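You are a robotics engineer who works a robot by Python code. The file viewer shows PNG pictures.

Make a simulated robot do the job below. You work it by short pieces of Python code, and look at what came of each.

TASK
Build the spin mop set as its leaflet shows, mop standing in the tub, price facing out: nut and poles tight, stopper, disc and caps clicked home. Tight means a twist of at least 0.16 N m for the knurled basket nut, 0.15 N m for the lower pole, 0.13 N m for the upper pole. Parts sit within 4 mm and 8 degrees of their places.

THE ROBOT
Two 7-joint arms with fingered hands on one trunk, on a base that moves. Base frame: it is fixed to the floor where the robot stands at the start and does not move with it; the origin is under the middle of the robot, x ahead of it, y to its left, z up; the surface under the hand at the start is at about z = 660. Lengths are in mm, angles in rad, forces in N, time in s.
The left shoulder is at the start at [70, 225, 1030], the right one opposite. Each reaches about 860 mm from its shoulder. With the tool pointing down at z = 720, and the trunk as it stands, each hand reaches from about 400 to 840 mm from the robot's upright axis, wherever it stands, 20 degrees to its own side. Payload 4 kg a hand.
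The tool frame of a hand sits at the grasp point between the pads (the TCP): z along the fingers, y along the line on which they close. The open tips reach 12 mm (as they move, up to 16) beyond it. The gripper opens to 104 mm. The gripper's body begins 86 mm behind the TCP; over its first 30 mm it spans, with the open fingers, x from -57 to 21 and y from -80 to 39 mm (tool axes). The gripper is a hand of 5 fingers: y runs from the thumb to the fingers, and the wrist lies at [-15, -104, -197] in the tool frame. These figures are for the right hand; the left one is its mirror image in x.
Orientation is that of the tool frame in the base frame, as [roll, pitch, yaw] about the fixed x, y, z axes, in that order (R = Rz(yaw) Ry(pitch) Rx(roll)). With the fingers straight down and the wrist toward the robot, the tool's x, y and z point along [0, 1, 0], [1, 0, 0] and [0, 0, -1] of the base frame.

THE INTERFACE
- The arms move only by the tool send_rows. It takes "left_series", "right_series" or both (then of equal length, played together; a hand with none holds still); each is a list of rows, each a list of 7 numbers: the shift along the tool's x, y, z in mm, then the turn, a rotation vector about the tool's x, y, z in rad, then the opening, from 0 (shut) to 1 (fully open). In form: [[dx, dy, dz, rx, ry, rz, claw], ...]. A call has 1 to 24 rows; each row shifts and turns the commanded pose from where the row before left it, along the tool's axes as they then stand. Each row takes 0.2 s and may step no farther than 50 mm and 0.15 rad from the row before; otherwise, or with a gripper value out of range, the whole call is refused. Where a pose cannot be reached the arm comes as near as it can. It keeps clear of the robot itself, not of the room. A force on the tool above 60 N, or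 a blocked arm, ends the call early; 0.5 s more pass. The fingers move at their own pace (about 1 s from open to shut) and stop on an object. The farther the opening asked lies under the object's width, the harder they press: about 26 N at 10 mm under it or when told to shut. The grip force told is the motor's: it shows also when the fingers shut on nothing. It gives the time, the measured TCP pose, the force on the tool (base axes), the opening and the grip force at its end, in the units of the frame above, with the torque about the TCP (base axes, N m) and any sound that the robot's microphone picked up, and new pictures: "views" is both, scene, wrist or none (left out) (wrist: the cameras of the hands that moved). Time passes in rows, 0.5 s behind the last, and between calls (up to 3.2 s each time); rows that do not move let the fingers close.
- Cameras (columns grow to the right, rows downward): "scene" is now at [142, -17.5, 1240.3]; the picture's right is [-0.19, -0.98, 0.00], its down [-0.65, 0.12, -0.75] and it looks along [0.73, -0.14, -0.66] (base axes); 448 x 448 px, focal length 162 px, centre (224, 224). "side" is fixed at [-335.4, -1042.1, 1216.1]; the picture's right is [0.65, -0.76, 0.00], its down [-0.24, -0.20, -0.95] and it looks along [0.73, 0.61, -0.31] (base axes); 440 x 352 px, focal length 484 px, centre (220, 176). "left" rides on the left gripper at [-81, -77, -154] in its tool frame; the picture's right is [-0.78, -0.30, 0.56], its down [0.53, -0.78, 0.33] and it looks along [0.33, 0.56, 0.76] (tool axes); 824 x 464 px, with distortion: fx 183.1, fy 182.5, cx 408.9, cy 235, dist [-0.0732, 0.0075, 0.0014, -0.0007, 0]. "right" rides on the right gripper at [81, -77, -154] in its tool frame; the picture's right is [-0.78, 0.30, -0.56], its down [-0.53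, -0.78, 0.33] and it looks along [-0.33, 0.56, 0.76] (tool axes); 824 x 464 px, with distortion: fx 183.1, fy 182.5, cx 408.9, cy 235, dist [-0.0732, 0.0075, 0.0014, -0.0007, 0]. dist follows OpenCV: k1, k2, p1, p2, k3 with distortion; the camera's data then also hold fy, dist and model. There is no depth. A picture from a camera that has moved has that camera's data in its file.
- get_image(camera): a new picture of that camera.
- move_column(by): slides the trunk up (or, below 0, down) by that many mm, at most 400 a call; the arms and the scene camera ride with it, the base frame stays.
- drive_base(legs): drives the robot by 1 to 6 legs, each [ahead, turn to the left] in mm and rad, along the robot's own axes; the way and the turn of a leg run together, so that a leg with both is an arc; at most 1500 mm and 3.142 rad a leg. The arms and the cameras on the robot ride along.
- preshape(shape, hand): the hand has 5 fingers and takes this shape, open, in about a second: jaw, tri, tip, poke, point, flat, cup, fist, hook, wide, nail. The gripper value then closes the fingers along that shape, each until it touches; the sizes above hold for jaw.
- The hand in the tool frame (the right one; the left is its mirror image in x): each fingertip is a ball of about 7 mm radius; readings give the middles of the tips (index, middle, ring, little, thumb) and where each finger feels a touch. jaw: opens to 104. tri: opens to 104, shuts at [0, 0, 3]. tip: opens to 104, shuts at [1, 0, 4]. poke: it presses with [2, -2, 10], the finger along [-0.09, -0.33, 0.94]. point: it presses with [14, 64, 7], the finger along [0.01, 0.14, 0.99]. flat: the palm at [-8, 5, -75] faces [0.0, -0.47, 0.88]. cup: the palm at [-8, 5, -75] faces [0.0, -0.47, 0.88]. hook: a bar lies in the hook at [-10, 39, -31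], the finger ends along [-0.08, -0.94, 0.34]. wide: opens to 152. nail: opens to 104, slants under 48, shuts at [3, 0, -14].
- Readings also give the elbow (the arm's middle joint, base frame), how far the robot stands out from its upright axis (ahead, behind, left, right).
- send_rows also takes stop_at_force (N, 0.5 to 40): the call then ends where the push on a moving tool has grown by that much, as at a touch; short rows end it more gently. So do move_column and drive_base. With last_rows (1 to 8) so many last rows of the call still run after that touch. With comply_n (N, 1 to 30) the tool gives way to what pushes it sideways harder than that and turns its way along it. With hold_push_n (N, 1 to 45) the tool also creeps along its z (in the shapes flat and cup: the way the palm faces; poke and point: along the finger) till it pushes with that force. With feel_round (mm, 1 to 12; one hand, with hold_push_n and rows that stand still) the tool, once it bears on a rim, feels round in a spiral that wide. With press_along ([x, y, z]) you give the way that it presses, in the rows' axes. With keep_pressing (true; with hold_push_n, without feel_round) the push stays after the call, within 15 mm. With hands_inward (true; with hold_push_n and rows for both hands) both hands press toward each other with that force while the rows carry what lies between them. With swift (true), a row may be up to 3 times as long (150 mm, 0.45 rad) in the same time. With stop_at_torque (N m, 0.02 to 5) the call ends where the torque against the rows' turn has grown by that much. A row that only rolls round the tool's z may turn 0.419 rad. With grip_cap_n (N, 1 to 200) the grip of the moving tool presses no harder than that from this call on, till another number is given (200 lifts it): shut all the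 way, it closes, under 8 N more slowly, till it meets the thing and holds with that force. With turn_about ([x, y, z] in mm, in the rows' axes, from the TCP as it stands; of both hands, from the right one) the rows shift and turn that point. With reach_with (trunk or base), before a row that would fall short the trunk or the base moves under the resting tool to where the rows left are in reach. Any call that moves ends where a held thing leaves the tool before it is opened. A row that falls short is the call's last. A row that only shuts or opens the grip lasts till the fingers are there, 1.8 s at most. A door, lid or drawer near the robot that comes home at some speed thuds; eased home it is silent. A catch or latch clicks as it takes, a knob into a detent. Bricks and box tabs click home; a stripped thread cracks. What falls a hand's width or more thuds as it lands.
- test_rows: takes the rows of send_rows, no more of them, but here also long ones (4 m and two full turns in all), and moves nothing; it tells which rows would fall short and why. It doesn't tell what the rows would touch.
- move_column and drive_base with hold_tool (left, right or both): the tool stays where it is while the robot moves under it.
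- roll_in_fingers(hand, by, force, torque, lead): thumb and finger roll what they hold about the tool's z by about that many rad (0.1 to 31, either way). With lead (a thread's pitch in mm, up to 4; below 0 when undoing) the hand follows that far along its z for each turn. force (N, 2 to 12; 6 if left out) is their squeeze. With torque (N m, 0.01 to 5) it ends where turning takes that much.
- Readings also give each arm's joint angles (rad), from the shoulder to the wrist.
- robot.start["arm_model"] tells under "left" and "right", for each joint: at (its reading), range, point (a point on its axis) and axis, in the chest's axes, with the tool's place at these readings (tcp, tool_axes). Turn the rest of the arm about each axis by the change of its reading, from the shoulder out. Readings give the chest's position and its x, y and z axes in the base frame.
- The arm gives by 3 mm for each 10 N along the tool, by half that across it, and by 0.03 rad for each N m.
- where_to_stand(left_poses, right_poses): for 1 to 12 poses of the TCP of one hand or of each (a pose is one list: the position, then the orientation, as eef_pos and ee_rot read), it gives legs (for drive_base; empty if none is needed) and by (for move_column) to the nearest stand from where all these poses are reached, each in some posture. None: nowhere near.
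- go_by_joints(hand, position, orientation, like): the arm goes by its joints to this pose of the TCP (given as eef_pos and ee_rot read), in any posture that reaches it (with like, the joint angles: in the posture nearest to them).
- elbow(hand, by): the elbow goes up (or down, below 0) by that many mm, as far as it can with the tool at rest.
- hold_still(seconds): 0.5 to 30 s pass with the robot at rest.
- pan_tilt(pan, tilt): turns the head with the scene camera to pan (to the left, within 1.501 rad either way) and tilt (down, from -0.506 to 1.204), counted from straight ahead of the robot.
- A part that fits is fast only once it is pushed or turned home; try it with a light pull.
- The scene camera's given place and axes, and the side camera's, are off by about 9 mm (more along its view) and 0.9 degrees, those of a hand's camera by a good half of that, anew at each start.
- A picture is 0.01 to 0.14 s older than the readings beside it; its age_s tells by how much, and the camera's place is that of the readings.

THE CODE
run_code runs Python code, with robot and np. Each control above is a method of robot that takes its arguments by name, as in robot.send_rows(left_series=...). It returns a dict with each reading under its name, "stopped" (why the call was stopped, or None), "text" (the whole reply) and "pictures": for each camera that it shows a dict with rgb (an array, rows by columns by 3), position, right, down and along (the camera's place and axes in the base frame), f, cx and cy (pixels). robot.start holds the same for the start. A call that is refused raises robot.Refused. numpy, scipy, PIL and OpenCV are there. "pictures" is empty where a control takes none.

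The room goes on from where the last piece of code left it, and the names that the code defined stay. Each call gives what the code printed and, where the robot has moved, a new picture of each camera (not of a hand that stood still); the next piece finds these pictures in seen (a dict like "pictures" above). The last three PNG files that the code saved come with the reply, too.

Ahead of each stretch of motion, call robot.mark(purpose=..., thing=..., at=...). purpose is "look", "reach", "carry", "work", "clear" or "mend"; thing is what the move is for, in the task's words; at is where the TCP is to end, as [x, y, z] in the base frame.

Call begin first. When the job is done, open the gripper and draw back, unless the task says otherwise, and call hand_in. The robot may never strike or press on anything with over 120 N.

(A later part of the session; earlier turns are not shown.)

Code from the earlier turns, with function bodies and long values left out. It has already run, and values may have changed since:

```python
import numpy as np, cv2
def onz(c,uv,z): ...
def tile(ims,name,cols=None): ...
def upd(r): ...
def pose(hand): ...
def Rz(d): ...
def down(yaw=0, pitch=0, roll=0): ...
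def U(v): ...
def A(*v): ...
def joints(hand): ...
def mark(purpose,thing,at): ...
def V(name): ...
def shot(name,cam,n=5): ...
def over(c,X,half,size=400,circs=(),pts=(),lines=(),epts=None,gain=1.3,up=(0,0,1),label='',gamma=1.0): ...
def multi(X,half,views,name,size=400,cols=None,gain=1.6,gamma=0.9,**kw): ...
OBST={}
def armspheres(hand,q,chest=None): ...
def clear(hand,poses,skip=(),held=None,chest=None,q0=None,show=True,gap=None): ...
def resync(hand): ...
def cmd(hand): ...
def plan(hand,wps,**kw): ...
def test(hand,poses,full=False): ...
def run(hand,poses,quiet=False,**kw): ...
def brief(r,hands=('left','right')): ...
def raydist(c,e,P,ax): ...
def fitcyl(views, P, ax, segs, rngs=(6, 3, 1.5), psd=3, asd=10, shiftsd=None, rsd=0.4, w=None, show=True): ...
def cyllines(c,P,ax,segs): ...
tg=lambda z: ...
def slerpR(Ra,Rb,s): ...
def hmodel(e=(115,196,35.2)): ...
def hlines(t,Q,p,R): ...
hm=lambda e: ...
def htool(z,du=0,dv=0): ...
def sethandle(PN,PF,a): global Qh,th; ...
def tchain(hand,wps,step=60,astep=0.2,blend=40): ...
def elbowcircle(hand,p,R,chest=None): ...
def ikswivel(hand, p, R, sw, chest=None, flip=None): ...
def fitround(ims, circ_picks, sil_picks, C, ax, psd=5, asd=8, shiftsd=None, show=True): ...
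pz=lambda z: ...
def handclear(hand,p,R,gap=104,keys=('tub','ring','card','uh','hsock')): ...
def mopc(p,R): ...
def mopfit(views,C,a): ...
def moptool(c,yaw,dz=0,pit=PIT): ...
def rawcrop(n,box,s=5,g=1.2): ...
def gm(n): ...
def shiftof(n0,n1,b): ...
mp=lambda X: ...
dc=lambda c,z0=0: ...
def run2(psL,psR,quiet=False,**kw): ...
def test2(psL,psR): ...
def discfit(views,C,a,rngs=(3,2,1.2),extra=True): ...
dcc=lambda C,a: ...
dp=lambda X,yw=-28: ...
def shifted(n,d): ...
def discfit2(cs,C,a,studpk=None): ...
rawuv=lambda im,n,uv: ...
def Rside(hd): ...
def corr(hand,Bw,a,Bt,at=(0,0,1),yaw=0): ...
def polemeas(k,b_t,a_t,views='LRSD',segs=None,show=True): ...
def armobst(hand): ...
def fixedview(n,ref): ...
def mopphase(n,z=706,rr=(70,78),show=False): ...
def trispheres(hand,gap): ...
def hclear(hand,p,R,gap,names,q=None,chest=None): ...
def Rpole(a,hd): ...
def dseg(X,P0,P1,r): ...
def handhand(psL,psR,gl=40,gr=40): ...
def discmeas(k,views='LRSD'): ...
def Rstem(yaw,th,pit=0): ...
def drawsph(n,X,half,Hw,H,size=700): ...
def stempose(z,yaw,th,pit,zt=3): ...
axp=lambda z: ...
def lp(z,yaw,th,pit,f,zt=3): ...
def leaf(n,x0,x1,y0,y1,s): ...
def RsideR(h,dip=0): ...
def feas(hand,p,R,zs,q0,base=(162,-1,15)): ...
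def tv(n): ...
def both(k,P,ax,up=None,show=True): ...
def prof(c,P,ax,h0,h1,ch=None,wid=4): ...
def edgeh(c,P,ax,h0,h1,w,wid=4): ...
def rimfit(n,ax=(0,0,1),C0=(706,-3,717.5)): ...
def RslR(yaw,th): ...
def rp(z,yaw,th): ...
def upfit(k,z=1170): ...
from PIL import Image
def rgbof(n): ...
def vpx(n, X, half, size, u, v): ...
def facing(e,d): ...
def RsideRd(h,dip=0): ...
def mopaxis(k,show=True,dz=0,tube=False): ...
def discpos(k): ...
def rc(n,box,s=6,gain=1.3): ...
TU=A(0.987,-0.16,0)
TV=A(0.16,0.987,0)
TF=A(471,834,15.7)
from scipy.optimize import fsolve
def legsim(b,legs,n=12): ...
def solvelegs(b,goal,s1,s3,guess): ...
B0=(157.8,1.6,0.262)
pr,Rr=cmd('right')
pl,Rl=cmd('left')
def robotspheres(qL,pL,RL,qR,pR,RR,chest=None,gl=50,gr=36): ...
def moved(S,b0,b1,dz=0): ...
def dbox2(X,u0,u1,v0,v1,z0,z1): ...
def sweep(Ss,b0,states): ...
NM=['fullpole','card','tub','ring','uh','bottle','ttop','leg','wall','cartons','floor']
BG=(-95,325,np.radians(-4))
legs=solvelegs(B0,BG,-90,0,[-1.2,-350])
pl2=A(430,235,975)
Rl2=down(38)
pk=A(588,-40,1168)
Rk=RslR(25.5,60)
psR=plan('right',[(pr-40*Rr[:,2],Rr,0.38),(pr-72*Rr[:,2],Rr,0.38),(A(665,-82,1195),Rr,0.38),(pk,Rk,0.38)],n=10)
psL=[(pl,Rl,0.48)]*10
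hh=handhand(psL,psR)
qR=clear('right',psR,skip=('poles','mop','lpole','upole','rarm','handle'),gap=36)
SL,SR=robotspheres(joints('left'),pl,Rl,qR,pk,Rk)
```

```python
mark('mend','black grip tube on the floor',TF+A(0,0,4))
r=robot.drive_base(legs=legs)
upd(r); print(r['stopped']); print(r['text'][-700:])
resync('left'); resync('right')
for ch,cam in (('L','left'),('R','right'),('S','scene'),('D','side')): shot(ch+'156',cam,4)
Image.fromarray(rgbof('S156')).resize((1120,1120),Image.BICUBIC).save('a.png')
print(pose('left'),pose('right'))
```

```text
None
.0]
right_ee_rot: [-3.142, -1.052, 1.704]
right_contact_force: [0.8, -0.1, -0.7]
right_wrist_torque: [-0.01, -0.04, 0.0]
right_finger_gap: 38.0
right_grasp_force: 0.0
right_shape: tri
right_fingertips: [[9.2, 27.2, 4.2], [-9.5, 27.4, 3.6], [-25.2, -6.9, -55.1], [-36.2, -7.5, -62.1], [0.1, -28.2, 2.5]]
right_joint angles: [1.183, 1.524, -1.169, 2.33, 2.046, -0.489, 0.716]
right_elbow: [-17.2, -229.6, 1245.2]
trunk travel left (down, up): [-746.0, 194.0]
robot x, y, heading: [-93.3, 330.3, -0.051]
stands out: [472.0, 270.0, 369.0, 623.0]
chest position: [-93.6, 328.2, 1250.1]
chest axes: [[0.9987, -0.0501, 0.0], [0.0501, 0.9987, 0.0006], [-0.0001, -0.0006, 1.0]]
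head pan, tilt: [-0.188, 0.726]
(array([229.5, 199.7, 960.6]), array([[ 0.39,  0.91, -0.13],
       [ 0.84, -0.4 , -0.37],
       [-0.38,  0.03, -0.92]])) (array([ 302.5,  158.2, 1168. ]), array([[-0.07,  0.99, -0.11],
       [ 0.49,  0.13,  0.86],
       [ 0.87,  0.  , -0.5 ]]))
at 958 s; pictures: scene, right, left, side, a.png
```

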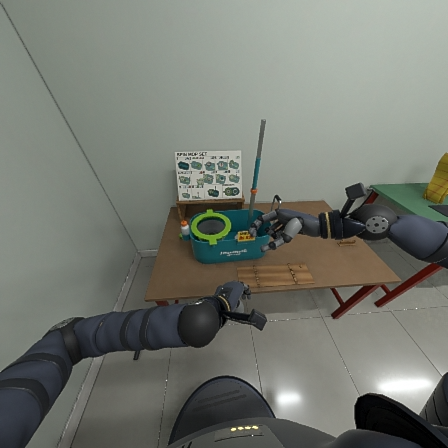

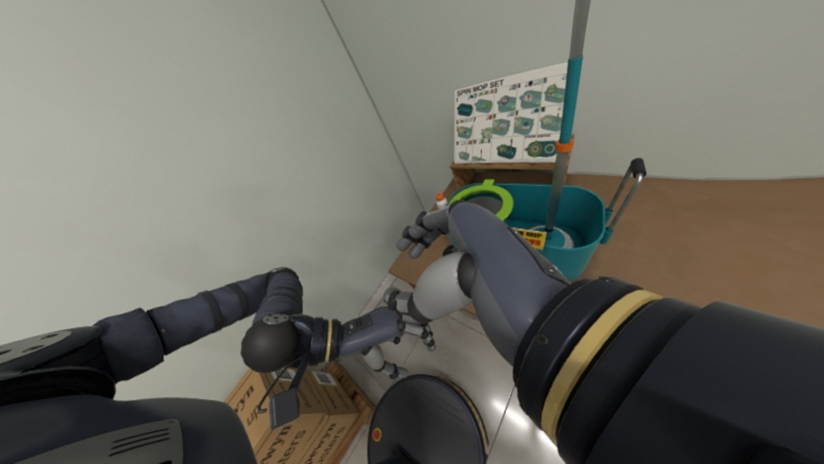

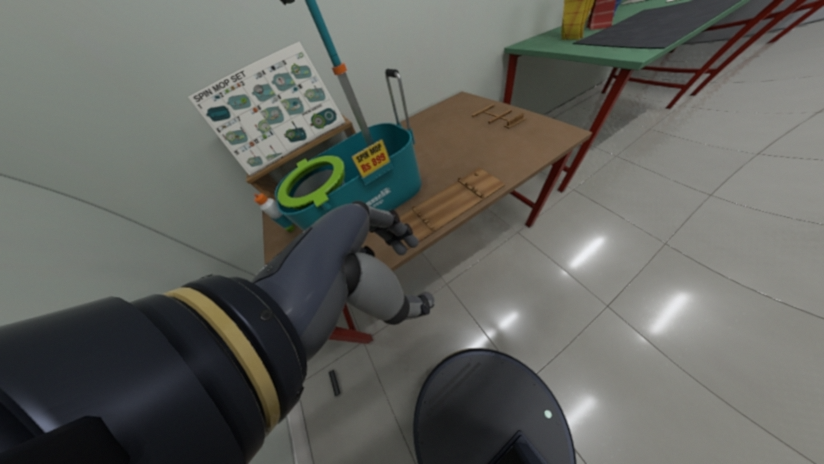

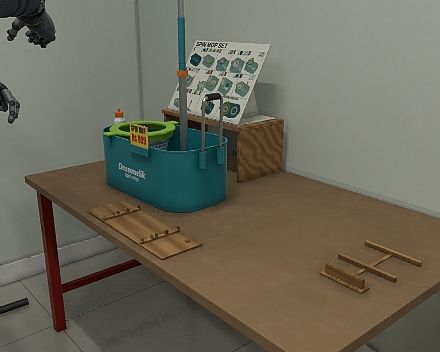

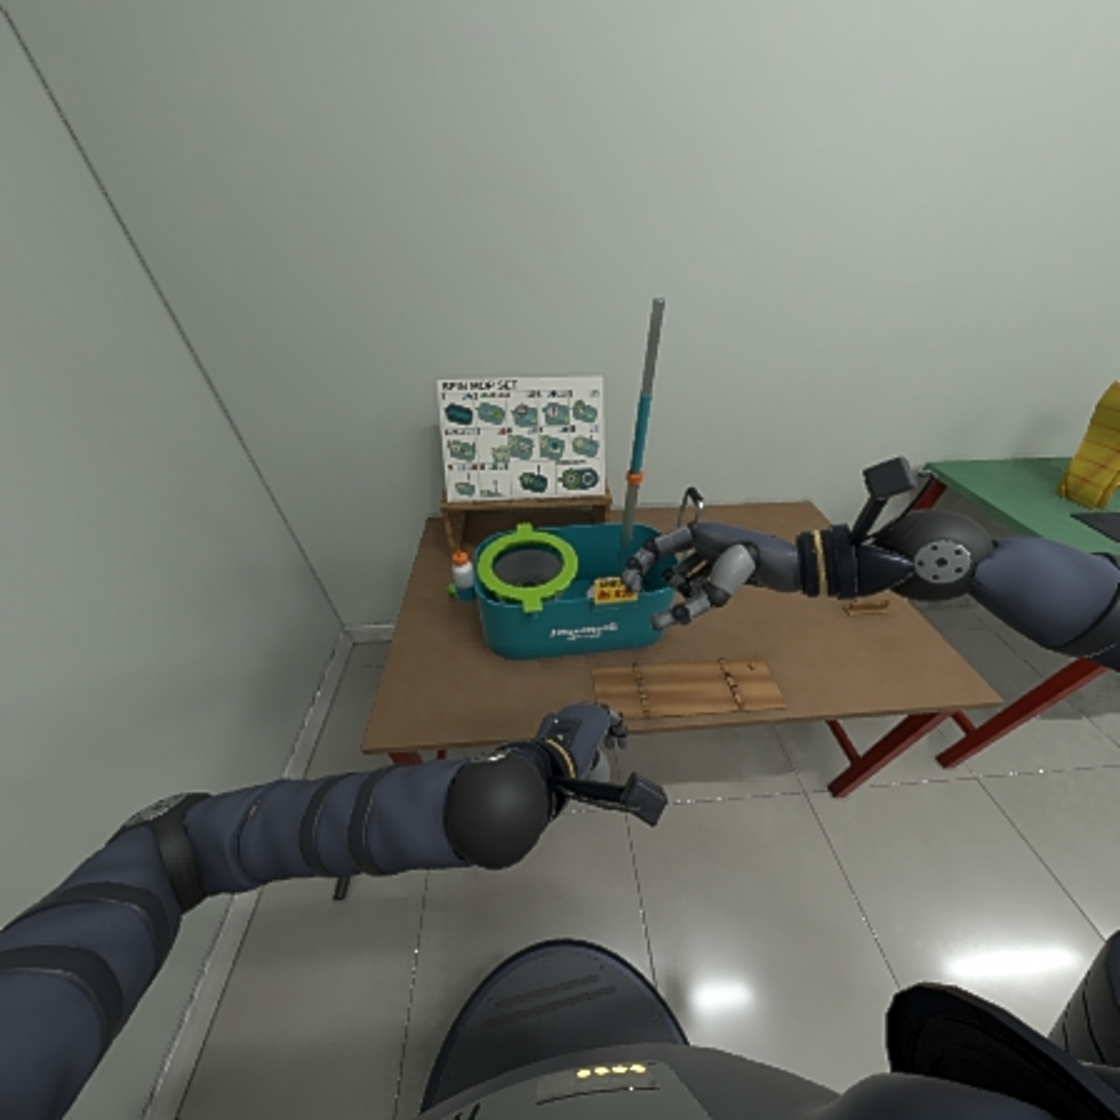

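```python
Qf,af=fitcyl(['L156','D156'],TF,TU,{'L156':[(15.7,-50,50)],'D156':[(15.7,10,55)]},rngs=(20,10,5),psd=10,asd=5)
tile([over(V(n),TF,120,500,gain=1.6,gamma=0.8,lines=cyllines(V(n),Qf,af,[(15.7,-62.5,62.5)]),circs=[(*(Qf-62.5*af),15.7,af),(*(Qf+62.5*af),15.7,af)]) for n in ('L156','D156')],'a.png')
print('table corner',onz(V('S156'),(361/2.5,749/2.5),660), 'right corner',onz(V('S156'),(1002/2.5,703/2.5),660))
pl,Rl=cmd('left'); pr,Rr=cmd('right')
Rf=down(80.7); pF=A(471,834,850)
psL=plan('left',[(A(390,380,900),slerpR(Rl,Rf,0.35),0.48),(A(450,620,865),slerpR(Rl,Rf,0.7),0.48),(pF,Rf,0.48)],step=45)
print(len(psL),test('left',psL))
qL=clear('left',psL,skip=('poles','mop','lpole','upole','rarm','handle'),gap=50)
Bn=(-93.3,330.3,-0.051)
SL,SR=robotspheres(qL,pF,Rf,joints('right'),pr,Rr)
print(sweep({'L':SL,'R':SR},Bn,[(Bn,dz) for dz in range(0,-750,-30)]))
```

```text
cyl [471.14 834.86  15.83] [0.984, -0.177, -0.014] sd [4.4  2.37 2.51 1.58] shifts [[0.0, 0.0, 0.0, 0.0], [0.0, 0.0, -0.0, -0.2]] {('L156', 0): (28, 0.06), ('D156', 0): (28, 0.05)}
table corner [481.   598.15 660.  ] right corner [ 261.45 -713.82  660.  ]
17 every row is in reach
n 17 ikerr 0.0 margin 0.24 qend [ 0.76  0.98 -0.97  1.33  0.55 -1.5   1.8 ] | 
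{('L', 'ttop'): (111, 13), ('L', 'floor'): (118, 24), ('R', 'ttop'): (48, 17)}
at 958 s; pictures: scene, side, a.png
```

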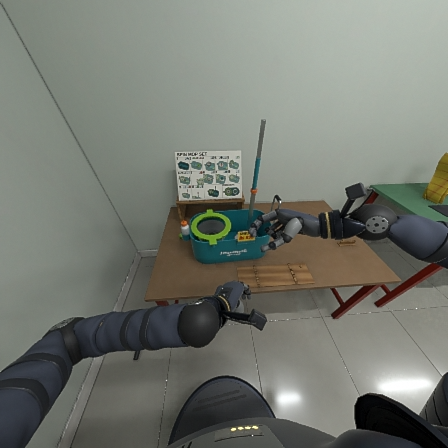

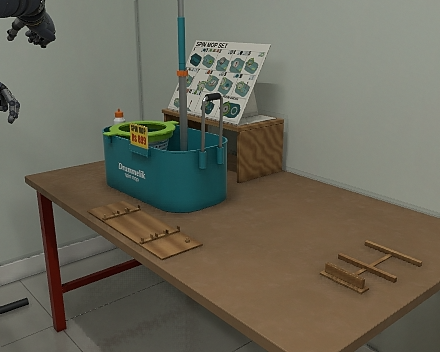

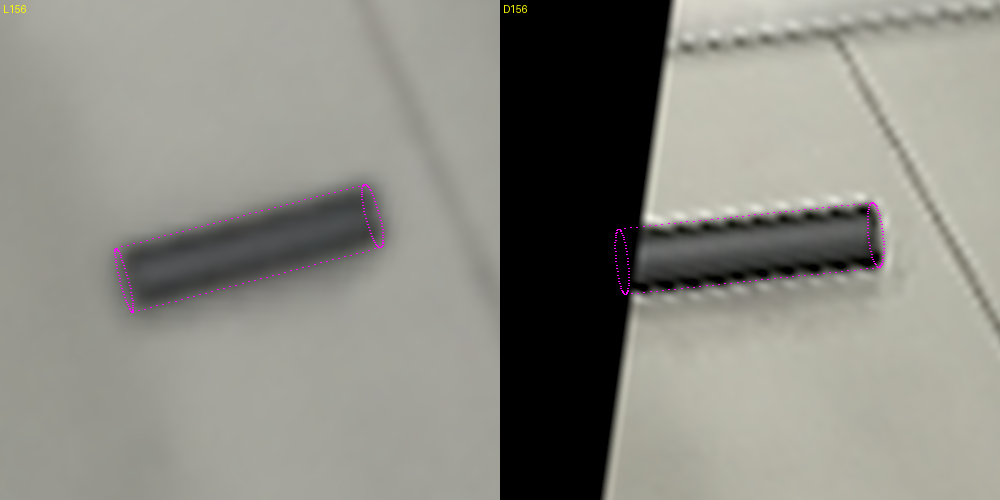

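```python
Rf=down(80.0); pF=A(471,835,805)
psL=plan('left',[(A(370,380,890),slerpR(Rl,Rf,0.35),0.48),(A(440,620,835),slerpR(Rl,Rf,0.7),0.48),(pF,Rf,0.48)],step=45)
print(test('left',psL))
qL=clear('left',psL,skip=('poles','mop','lpole','upole','rarm','handle'),gap=50)
mark('mend','black grip tube on the floor',TF+A(0,0,4))
r=run('left',psL)
if not r['stopped']:
    r=robot.move_column(by=-400); upd(r); print(r['stopped'],r['chest position'] if 'chest position' in r else '')
    if not r['stopped']:
        r=robot.move_column(by=-320); upd(r); print(r['stopped']); brief(r)
resync('left'); resync('right')
for ch,cam in (('L','left'),('S','scene'),('D','side')): shot(ch+'157',cam,6)
Image.fromarray(rgbof('S157')).resize((896,896),Image.BICUBIC).save('a.png')
```

```text
every row is in reach
n 17 ikerr 0.0 margin 0.24 qend [ 0.73  0.92 -1.    1.22  0.51 -1.39  1.82] | 
  | left joints allow a turn about the tool's z of: [1.222, -1.047]
left p [470.1, 833.8, 803.1] z [-0.003, -0.001, -1.0] yaw 80.3 F [0.4, -0.5, 0.4] T [-0.01, 0.0, -0.02] gap 49.7 gf 0.2
    q [0.714, 0.918, -0.984, 1.227, 0.506, -1.401, 1.824] t 961.5 chest z 1252.5
    cmd [469.75 834.73 803.47]
None [-93.2, 329.6, 848.7]
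None
left p [470.0, 833.4, 83.7] z [-0.002, 0.001, -1.0] yaw 80.2 F [0.3, 0.3, 0.8] T [-0.03, -0.02, 0.01] gap 49.7 gf 0.0
    q [0.724, 0.925, -1.005, 1.236, 0.515, -1.401, 1.834] t 971.0 chest z 529.9
right p [302.9, 158.4, 448.0] z [-0.116, 0.861, -0.495] yaw 7.6 F [0.0, -0.6, -0.7] T [-0.01, -0.01, -0.03] gap 38.0 gf 0.0
    q [1.227, 1.524, -1.211, 2.33, 2.049, -0.489, 0.716] t 971.0 chest z 529.9
at 971 s; pictures: scene, right, left, side, a.png
```

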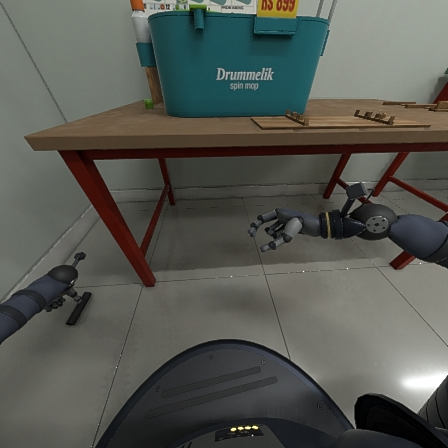

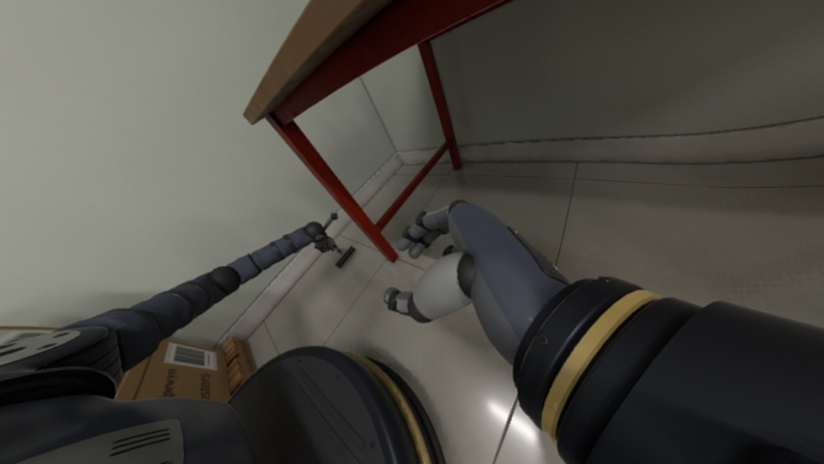

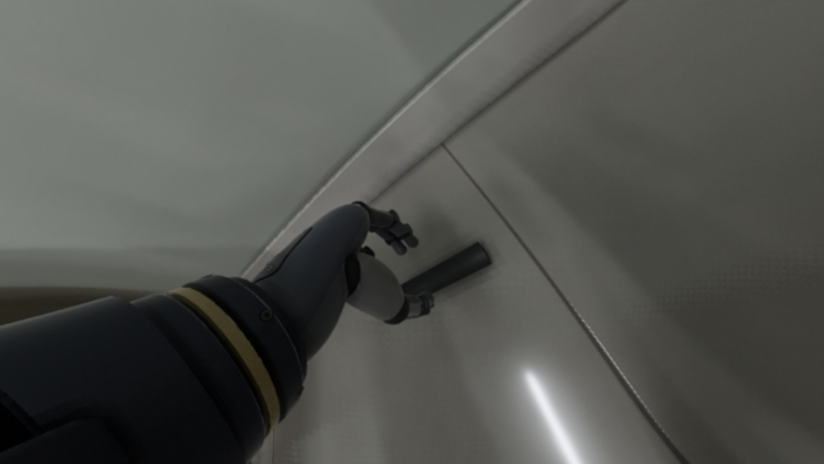

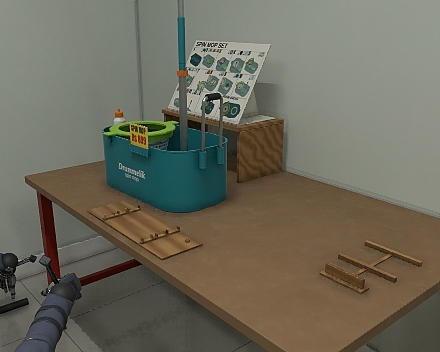

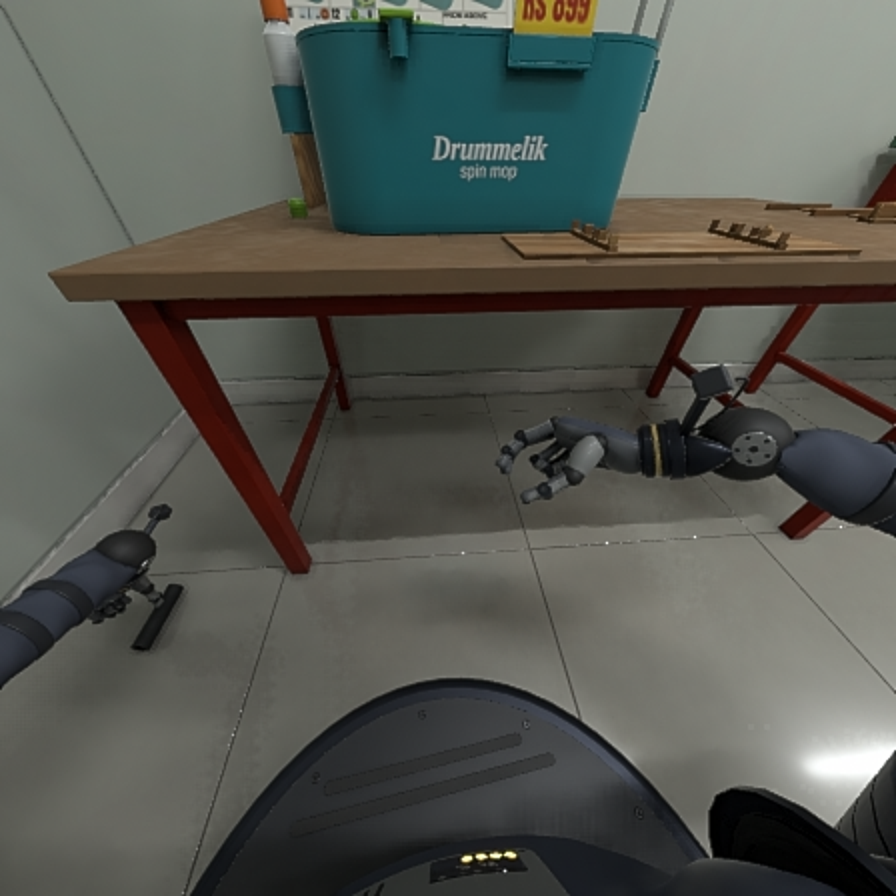

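```python
Qf,af=fitcyl(['L157','S157'],TF,U(A(0.984,-0.177,0)),{'L157':[(15.7,-15,55)],'S157':[(15.7,-55,-5)]},rngs=(8,4,2),psd=4,asd=3)
Qz=Qf+(15.7-Qf[2])*U(Qf-np.array(V('L157')['position']))/U(Qf-np.array(V('L157')['position']))[2]
print(Qz,np.degrees(np.arctan2(af[1],af[0])))
tile([over(V(n),TF,100,600,gain=2.6,gamma=0.8,lines=cyllines(V(n),Qf,af,[(15.7,-62.5,62.5)]),circs=[(*(Qf-62.5*af),15.7,af),(*(Qf+62.5*af),15.7,af)]) for n in ('L157','S157')],'a.png')
ims=multi(A(865,404,674),45,['S157','S156','L156'],'b.png',size=400,pts=[A(865,404,660),A(865,404,688)])
```

```text
cyl [471.35 835.92  14.76] [0.983, -0.186, 0.002] sd [2.98 1.03 1.91 0.57] shifts [[0.0, 0.0, -0.0, -0.2], [0.1, 0.3, 0.1, -0.2]] {('L157', 0): (28, 0.04), ('S157', 0): (28, 0.08)}
[471.61 835.54  15.7 ] -10.727552245870292
at 971 s; pictures: a.png, b.png
```

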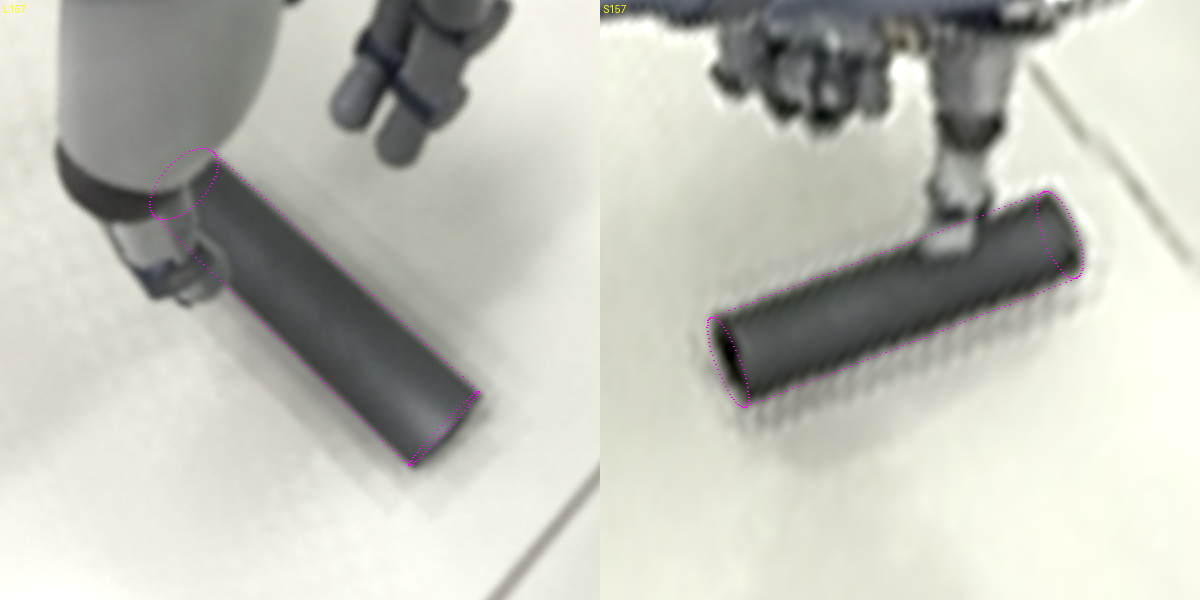

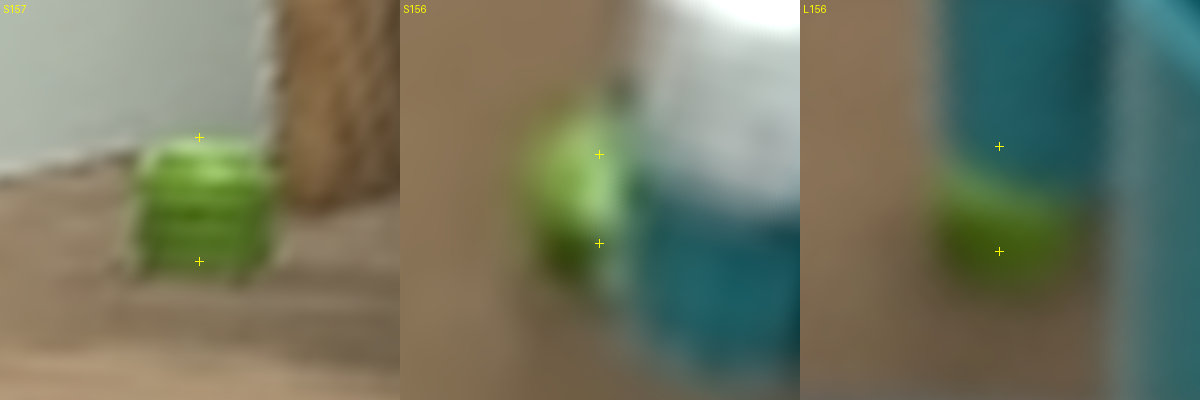

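```python
pm,Rm=pose('left'); pc,Rc=cmd('left')
tgt=A(472.3,835.3,19.8); Rn=down(79.3)
ps=plan('left',[(tgt+(pc-pm)*0.5,Rn@Rm.T@Rc,0.44)],step=22)
r=run('left',ps+[ps[-1]],stop_at_force=6)
shot('L158','left',6)
p,R=pose('left')
Q2,a2=fitcyl(['L158'],A(472.3,835.4,15.7),af,{'L158':[(15.7,10,55)]},rngs=(4,2,1.5),psd=1,asd=1)
print('tool',R.T@(Q2-p),R.T@a2, r['left_fingertips'])
```

```text
| left joints allow a turn about the tool's z of: [1.222, -0.698]
left p [470.8, 836.0, 20.9] z [0.003, 0.0, -1.0] yaw 79.3 F [-0.6, 0.1, -0.4] T [0.02, 0.02, 0.0] gap 46.4 gf 0.0
    q [0.679, 0.812, -1.019, 1.021, 0.452, -1.232, 1.834] t 974.0 chest z 529.9
    cmd [471.84 835.55  20.18]
cyl [472.29 835.35  15.52] [0.982, -0.188, 0.003] sd [0.95 0.65 0.94 0.49] shifts [[-0.0, -0.0, -0.1, -0.3]] {('L158', 0): (27, 0.13)}
tool [-1.57 -0.36  5.38] [-1. -0. -0.] [[-7.8, 30.0, 4.3], [8.7, 30.0, 4.0], [25.7, -6.4, -55.2], [35.9, -9.4, -62.1], [-0.2, -31.4, 2.5]]
at 974 s; pictures: scene, left, side
```

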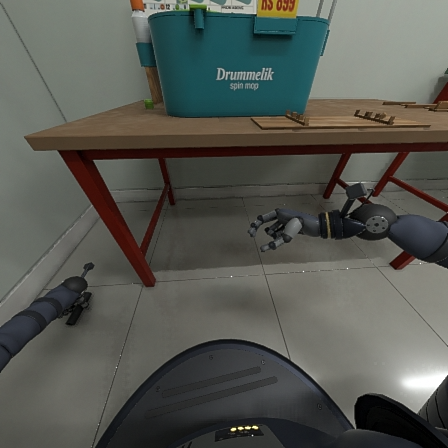

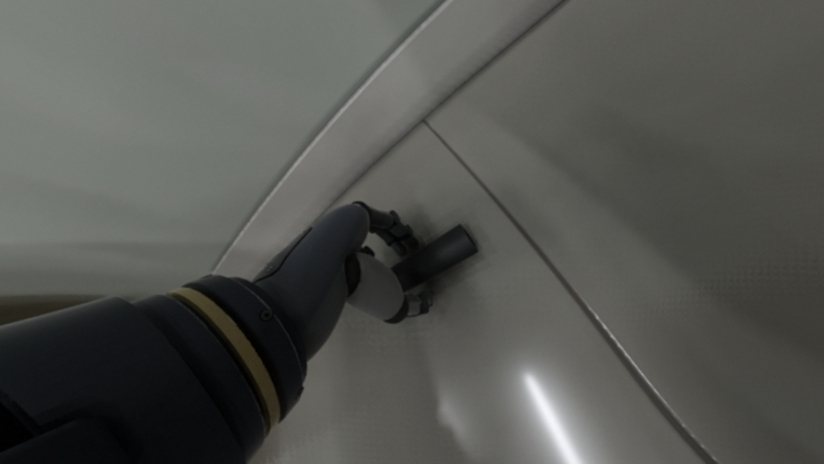

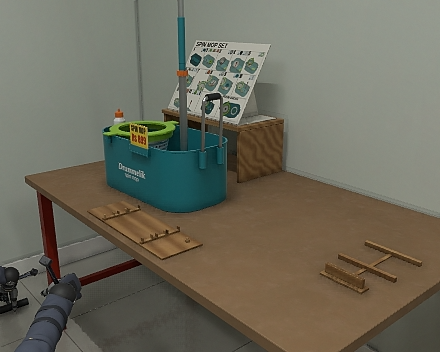

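```python
pc,Rc=cmd('left'); pt=pc+A(1.0,-0.3,-1.0)
r=run('left',[(pt,Rc,0.44),(pt,Rc,0.0),(pt,Rc,0.0)],grip_cap_n=8)
print(r['left_fingertips'],r.get('left_touch'))
shot('L159','left',6)
p,R=pose('left')
Q2,a2=fitcyl(['L159'],A(472.3,835.4,15.7),af,{'L159':[(15.7,15,55)]},rngs=(4,2,1.5),psd=1,asd=1)
print('tool',R.T@(Q2-p),R.T@a2)
```

```text
| left joints allow a turn about the tool's z of: [1.222, -0.698]
left p [471.9, 835.9, 18.7] z [0.005, -0.0, -1.0] yaw 79.3 F [-0.3, 0.0, 0.3] T [0.01, 0.02, -0.03] gap 24.9 gf 8.2
    q [0.681, 0.806, -1.019, 1.016, 0.45, -1.23, 1.834] t 975.7 chest z 529.9 mean force [0.14, 0.35, 0.07] touch [[-8.3, 15.3, 3.4], [8.4, 14.4, 3.1], None, None, [0.7, -15.7, 3.7]]
    cmd [472.36 835.59  18.93]
[[-9.2, 19.9, 4.3], [8.4, 19.7, 4.3], [25.2, -6.8, -57.1], [35.6, -7.7, -64.4], [0.0, -21.7, 3.5]] [[-8.3, 15.3, 3.4], [8.4, 14.4, 3.1], None, None, [0.7, -15.7, 3.7]]
cyl [472.17 834.74  15.31] [0.982, -0.189, 0.001] sd [0.95 0.66 0.93 0.5 ] shifts [[-0.1, -0.3, -0.2, -0.1]] {('L159', 0): (27, 0.05)}
tool [-0.47 -1.09  3.4 ] [-1. -0.  0.]
at 976 s; pictures: scene, left, side
```

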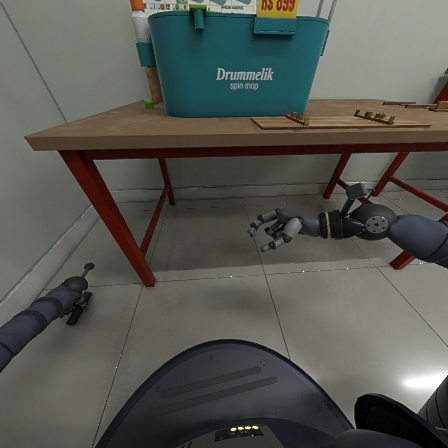

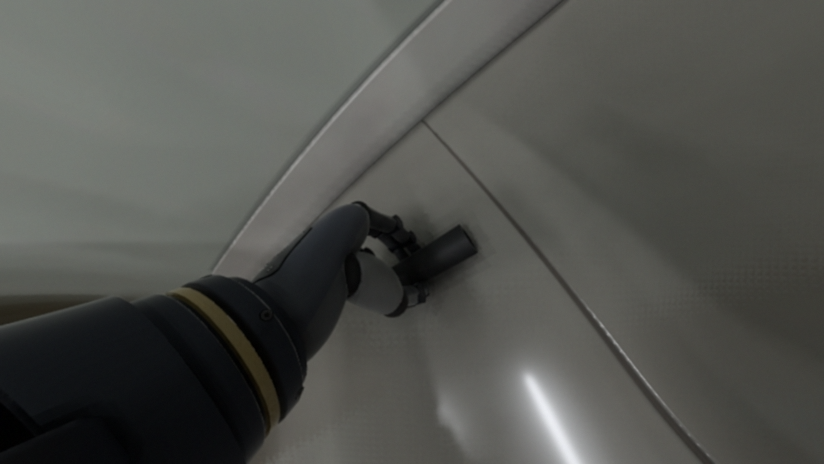

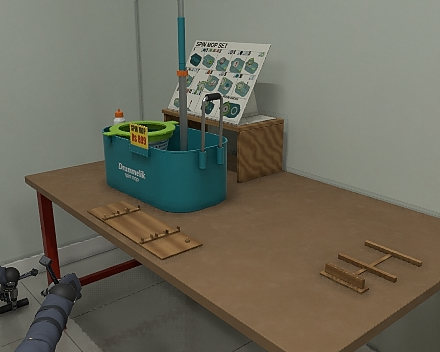

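```python
def tubefit(n,c_t=(0,-0.7,3.5),show=False):
    p,R=V(n)['tool'] if isinstance(V(n)['tool'],(tuple,list)) and len(V(n)['tool'])==2 else pose('left')
    p=np.array(p); R=np.array(R)
    Q2,a2=fitcyl([n],p+R@np.array(c_t),-R[:,0],{n:[(15.7,15,55)]},rngs=(4,2,1.5),psd=2,asd=3,shiftsd=None,show=show)
    cam=R.T@(np.array(V(n)['position'])-p); q=R.T@(Q2-p); a=R.T@a2
    return q.round(2),a.round(3)
def tubeedges(n):
    # raw sub-pixel edge positions of the tube in the hand camera (fixed image lines), for creep checks
    from scipy.ndimage import map_coordinates
    g=V(n)['rgb'].astype(float).mean(2); out=[]
    d=U(A(0.83,-0.55,0))[:2]; nrm=np.array([0.55,0.83])
    for c in ((432,261),(455,246)):
        t=np.arange(-30,30,0.1); acc=0
        for s in np.linspace(-4,4,9):
            P=np.array(c)+s*d+t[:,None]*nrm; acc=acc+map_coordinates(g,[P[:,1],P[:,0]],order=3)
        dg=np.gradient(acc); i0=np.argmin(np.where((t<-8)&(t>-24),dg,0)); i1=np.argmax(np.where((t>8)&(t<24),dg,0))
        out+= [round(t[i0],1),round(t[i1],1)]
    return out
print(tubefit('L159'),tubeedges('L159'))
pc,Rc=cmd('left')
mark('mend','black grip tube: lift it from the floor',pc+A(0,0,12))
r=run('left',[(pc,Rc,0),(pc+A(0,0,5),Rc,0),(pc+A(0,0,12),Rc,0),(pc+A(0,0,12),Rc,0),(pc+A(0,0,12),Rc,0)],grip_cap_n=16)
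print(r['left_fingertips'],r.get('left_touch'))
shot('L160','left',6); print(tubefit('L160'),tubeedges('L160'))
r=robot.hold_still(seconds=2); upd(r); brief(r,('left',))
shot('L161','left',6); print(tubefit('L161'),tubeedges('L161'))
tile([rc(n,(370,200,500,330),4,2.2) for n in ('L159','L160','L161')],'a.png',cols=3)
```

```text
(array([-0.  , -1.15,  3.95]), array([-1.  , -0.01, -0.  ])) [np.float64(-16.5), np.float64(14.4), np.float64(-16.6), np.float64(16.6)]
  | left joints allow a turn about the tool's z of: [1.222, -0.698]
left p [472.0, 835.3, 31.6] z [0.005, -0.0, -1.0] yaw 79.3 F [-0.3, 0.3, 0.1] T [0.03, 0.02, 0.02] gap 24.1 gf 15.9
    q [0.684, 0.829, -1.009, 1.059, 0.457, -1.262, 1.829] t 976.9 chest z 529.8 mean force [-0.36, -0.05, 0.13] touch [[-9.3, 14.8, 3.0], [8.5, 14.8, 2.8], None, None, [-0.1, -16.0, 4.1]]
    cmd [472.23 835.49  31.17]
[[-9.4, 18.8, 2.6], [7.6, 19.2, 3.9], [24.4, -5.8, -64.7], [37.2, -6.1, -69.1], [0.0, -21.7, 3.5]] [[-9.3, 14.8, 3.0], [8.5, 14.8, 2.8], None, None, [-0.1, -16.0, 4.1]]
(array([ 0.  , -1.46,  4.21]), array([-1.  ,  0.01, -0.  ])) [np.float64(-16.8), np.float64(14.5), np.float64(-16.9), np.float64(16.3)]
left p [472.0, 835.3, 31.4] z [0.005, -0.0, -1.0] yaw 79.3 F [-0.2, -0.3, -0.1] T [-0.03, 0.0, -0.03] gap 24.1 gf 16.1
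    q [0.684, 0.827, -1.011, 1.059, 0.457, -1.262, 1.829] t 978.9 chest z 529.8 mean force [-0.03, -0.06, -0.33] touch [[-7.9, 14.9, 3.5], [8.2, 14.2, 3.1], None, None, [0.0, -16.1, 3.6]]
(array([ 0.  , -1.41,  4.22]), array([-1.  ,  0.01, -0.01])) [np.float64(-16.7), np.float64(14.4), np.float64(-16.9), np.float64(16.3)]
at 979 s; pictures: scene, left, side, a.png
```

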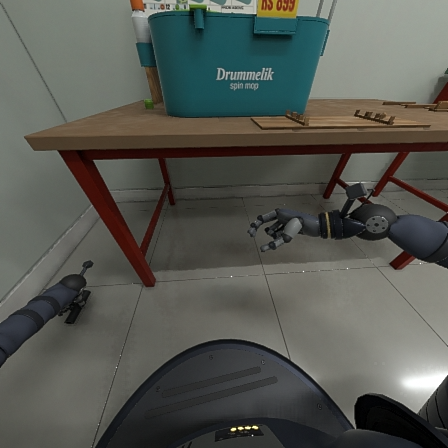

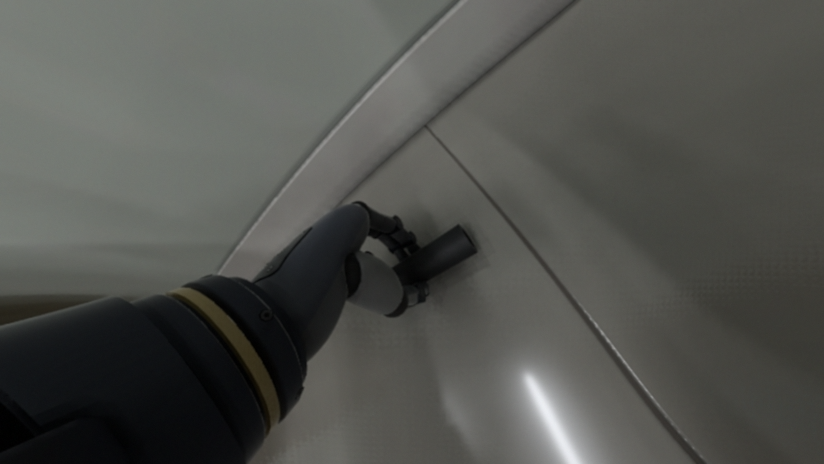

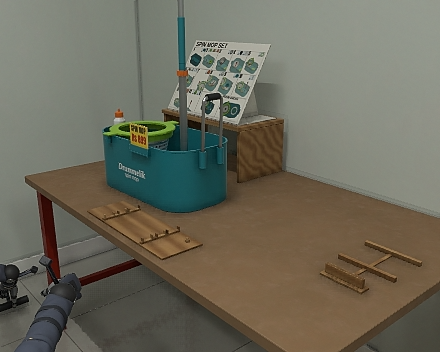

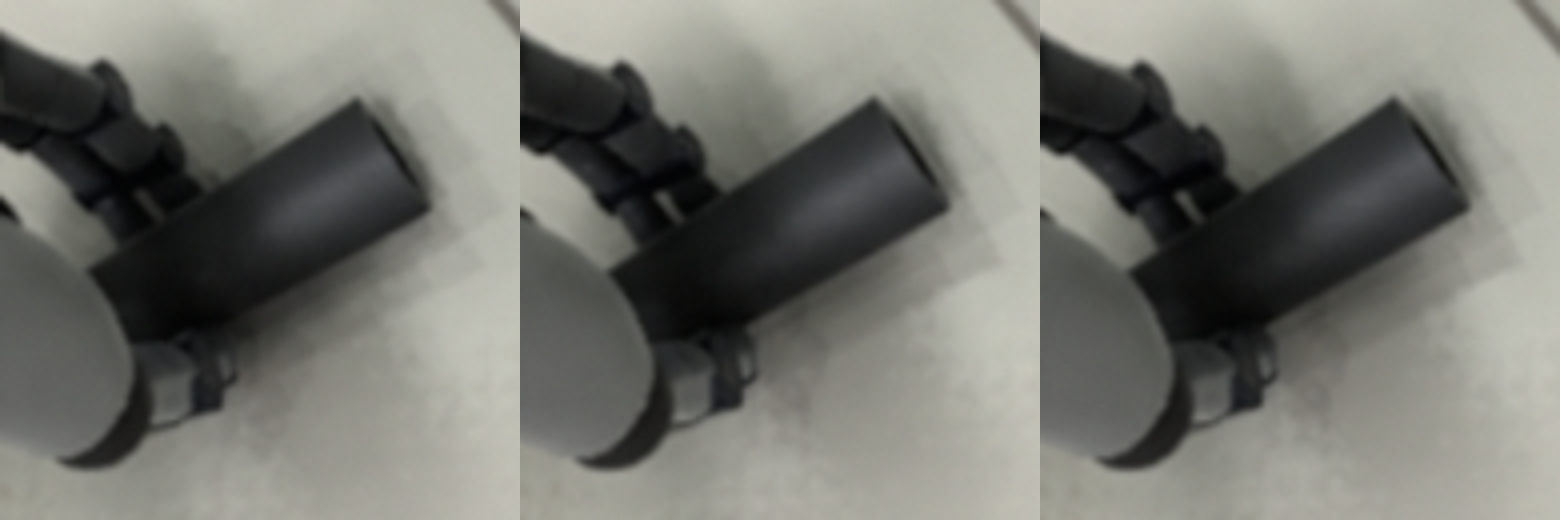

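```python
pc,Rc=cmd('left')
Ru=Rside(-25); pu_=A(470,770,215)
ps=plan('left',[(pc+A(0,0,40),slerpR(Rc,Ru,0.08),0),(A(475,810,160),slerpR(Rc,Ru,0.6),0),(pu_,Ru,0)],step=25,astep=0.11)
print(len(ps),test('left',ps))
qL=clear('left',ps,skip=('poles','mop','lpole','upole','rarm','handle','table'),gap=27)
pr,Rr=cmd('right')
SL,SR=robotspheres(qL,pu_,Ru,joints('right'),pr,Rr)
print(sweep({'L':SL,'R':SR},Bn,[(Bn,dz) for dz in range(0,800,30)]))
```

```text
16 every row is in reach
n 16 ikerr 0.2 margin 0.03 qend [-0.2   0.33  0.37  1.63 -0.99  0.07  2.94] | hand-floor 31@0#16, arm-cartons 44@13#15
{('L', 'cartons'): (66, 0), ('R', 'ttop'): (48, 7)}
at 979 s; pictures: scene, side
```

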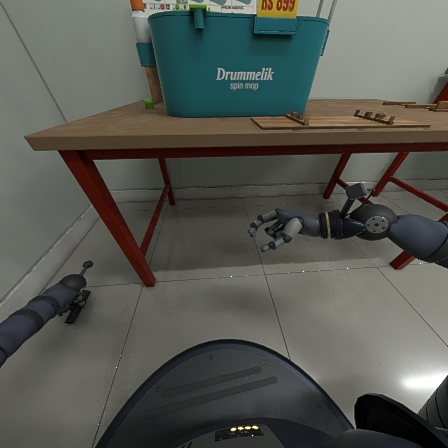

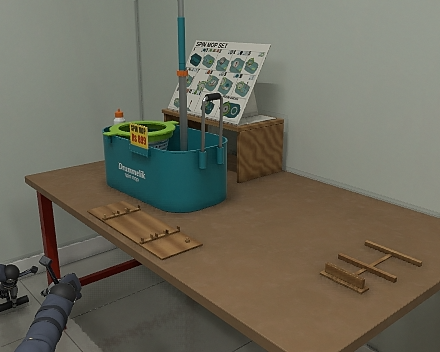

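```python
for hd,pu_ in ((-50,A(470,770,230)),(-65,A(450,750,230)),(-80,A(430,740,240))):
    Ru=Rside(hd)
    ps=plan('left',[(pc+A(0,0,40),slerpR(Rc,Ru,0.06),0),(A(470,805,165),slerpR(Rc,Ru,0.55),0),(pu_,Ru,0)],step=25,astep=0.125)
    print(hd,len(ps),test('left',ps[:24]))
    qL=clear('left',ps,skip=('poles','mop','lpole','upole','rarm','handle','table'),gap=27)
    SL,SR=robotspheres(qL,pu_,Ru,joints('right'),pr,Rr)
    print(sweep({'L':SL},Bn,[(Bn,dz) for dz in range(0,800,30)]))
```

```text
-50 15 every row is in reach
n 15 ikerr 0.2 margin 0.03 qend [-0.19  0.71  0.22  1.39 -0.5   0.49  2.77] | hand-floor 32@0#16, arm-cartons 54@11#15
{('L', 'cartons'): (69, 0)}
-65 16 every row is in reach
n 16 ikerr 0.2 margin 0.74 qend [ 0.04  1.2  -0.62  1.26  0.54  0.8   2.19] | hand-floor 31@0#16
{('L', 'cartons'): (109, 16)}
-80 17 every row is in reach
n 17 ikerr 0.1 margin 0.11 qend [-0.01  0.93 -0.06  1.11  2.75 -1.08 -0.36] | hand-floor 31@0#16
{('L', 'cartons'): (110, 19)}
at 979 s; pictures: scene, side
```

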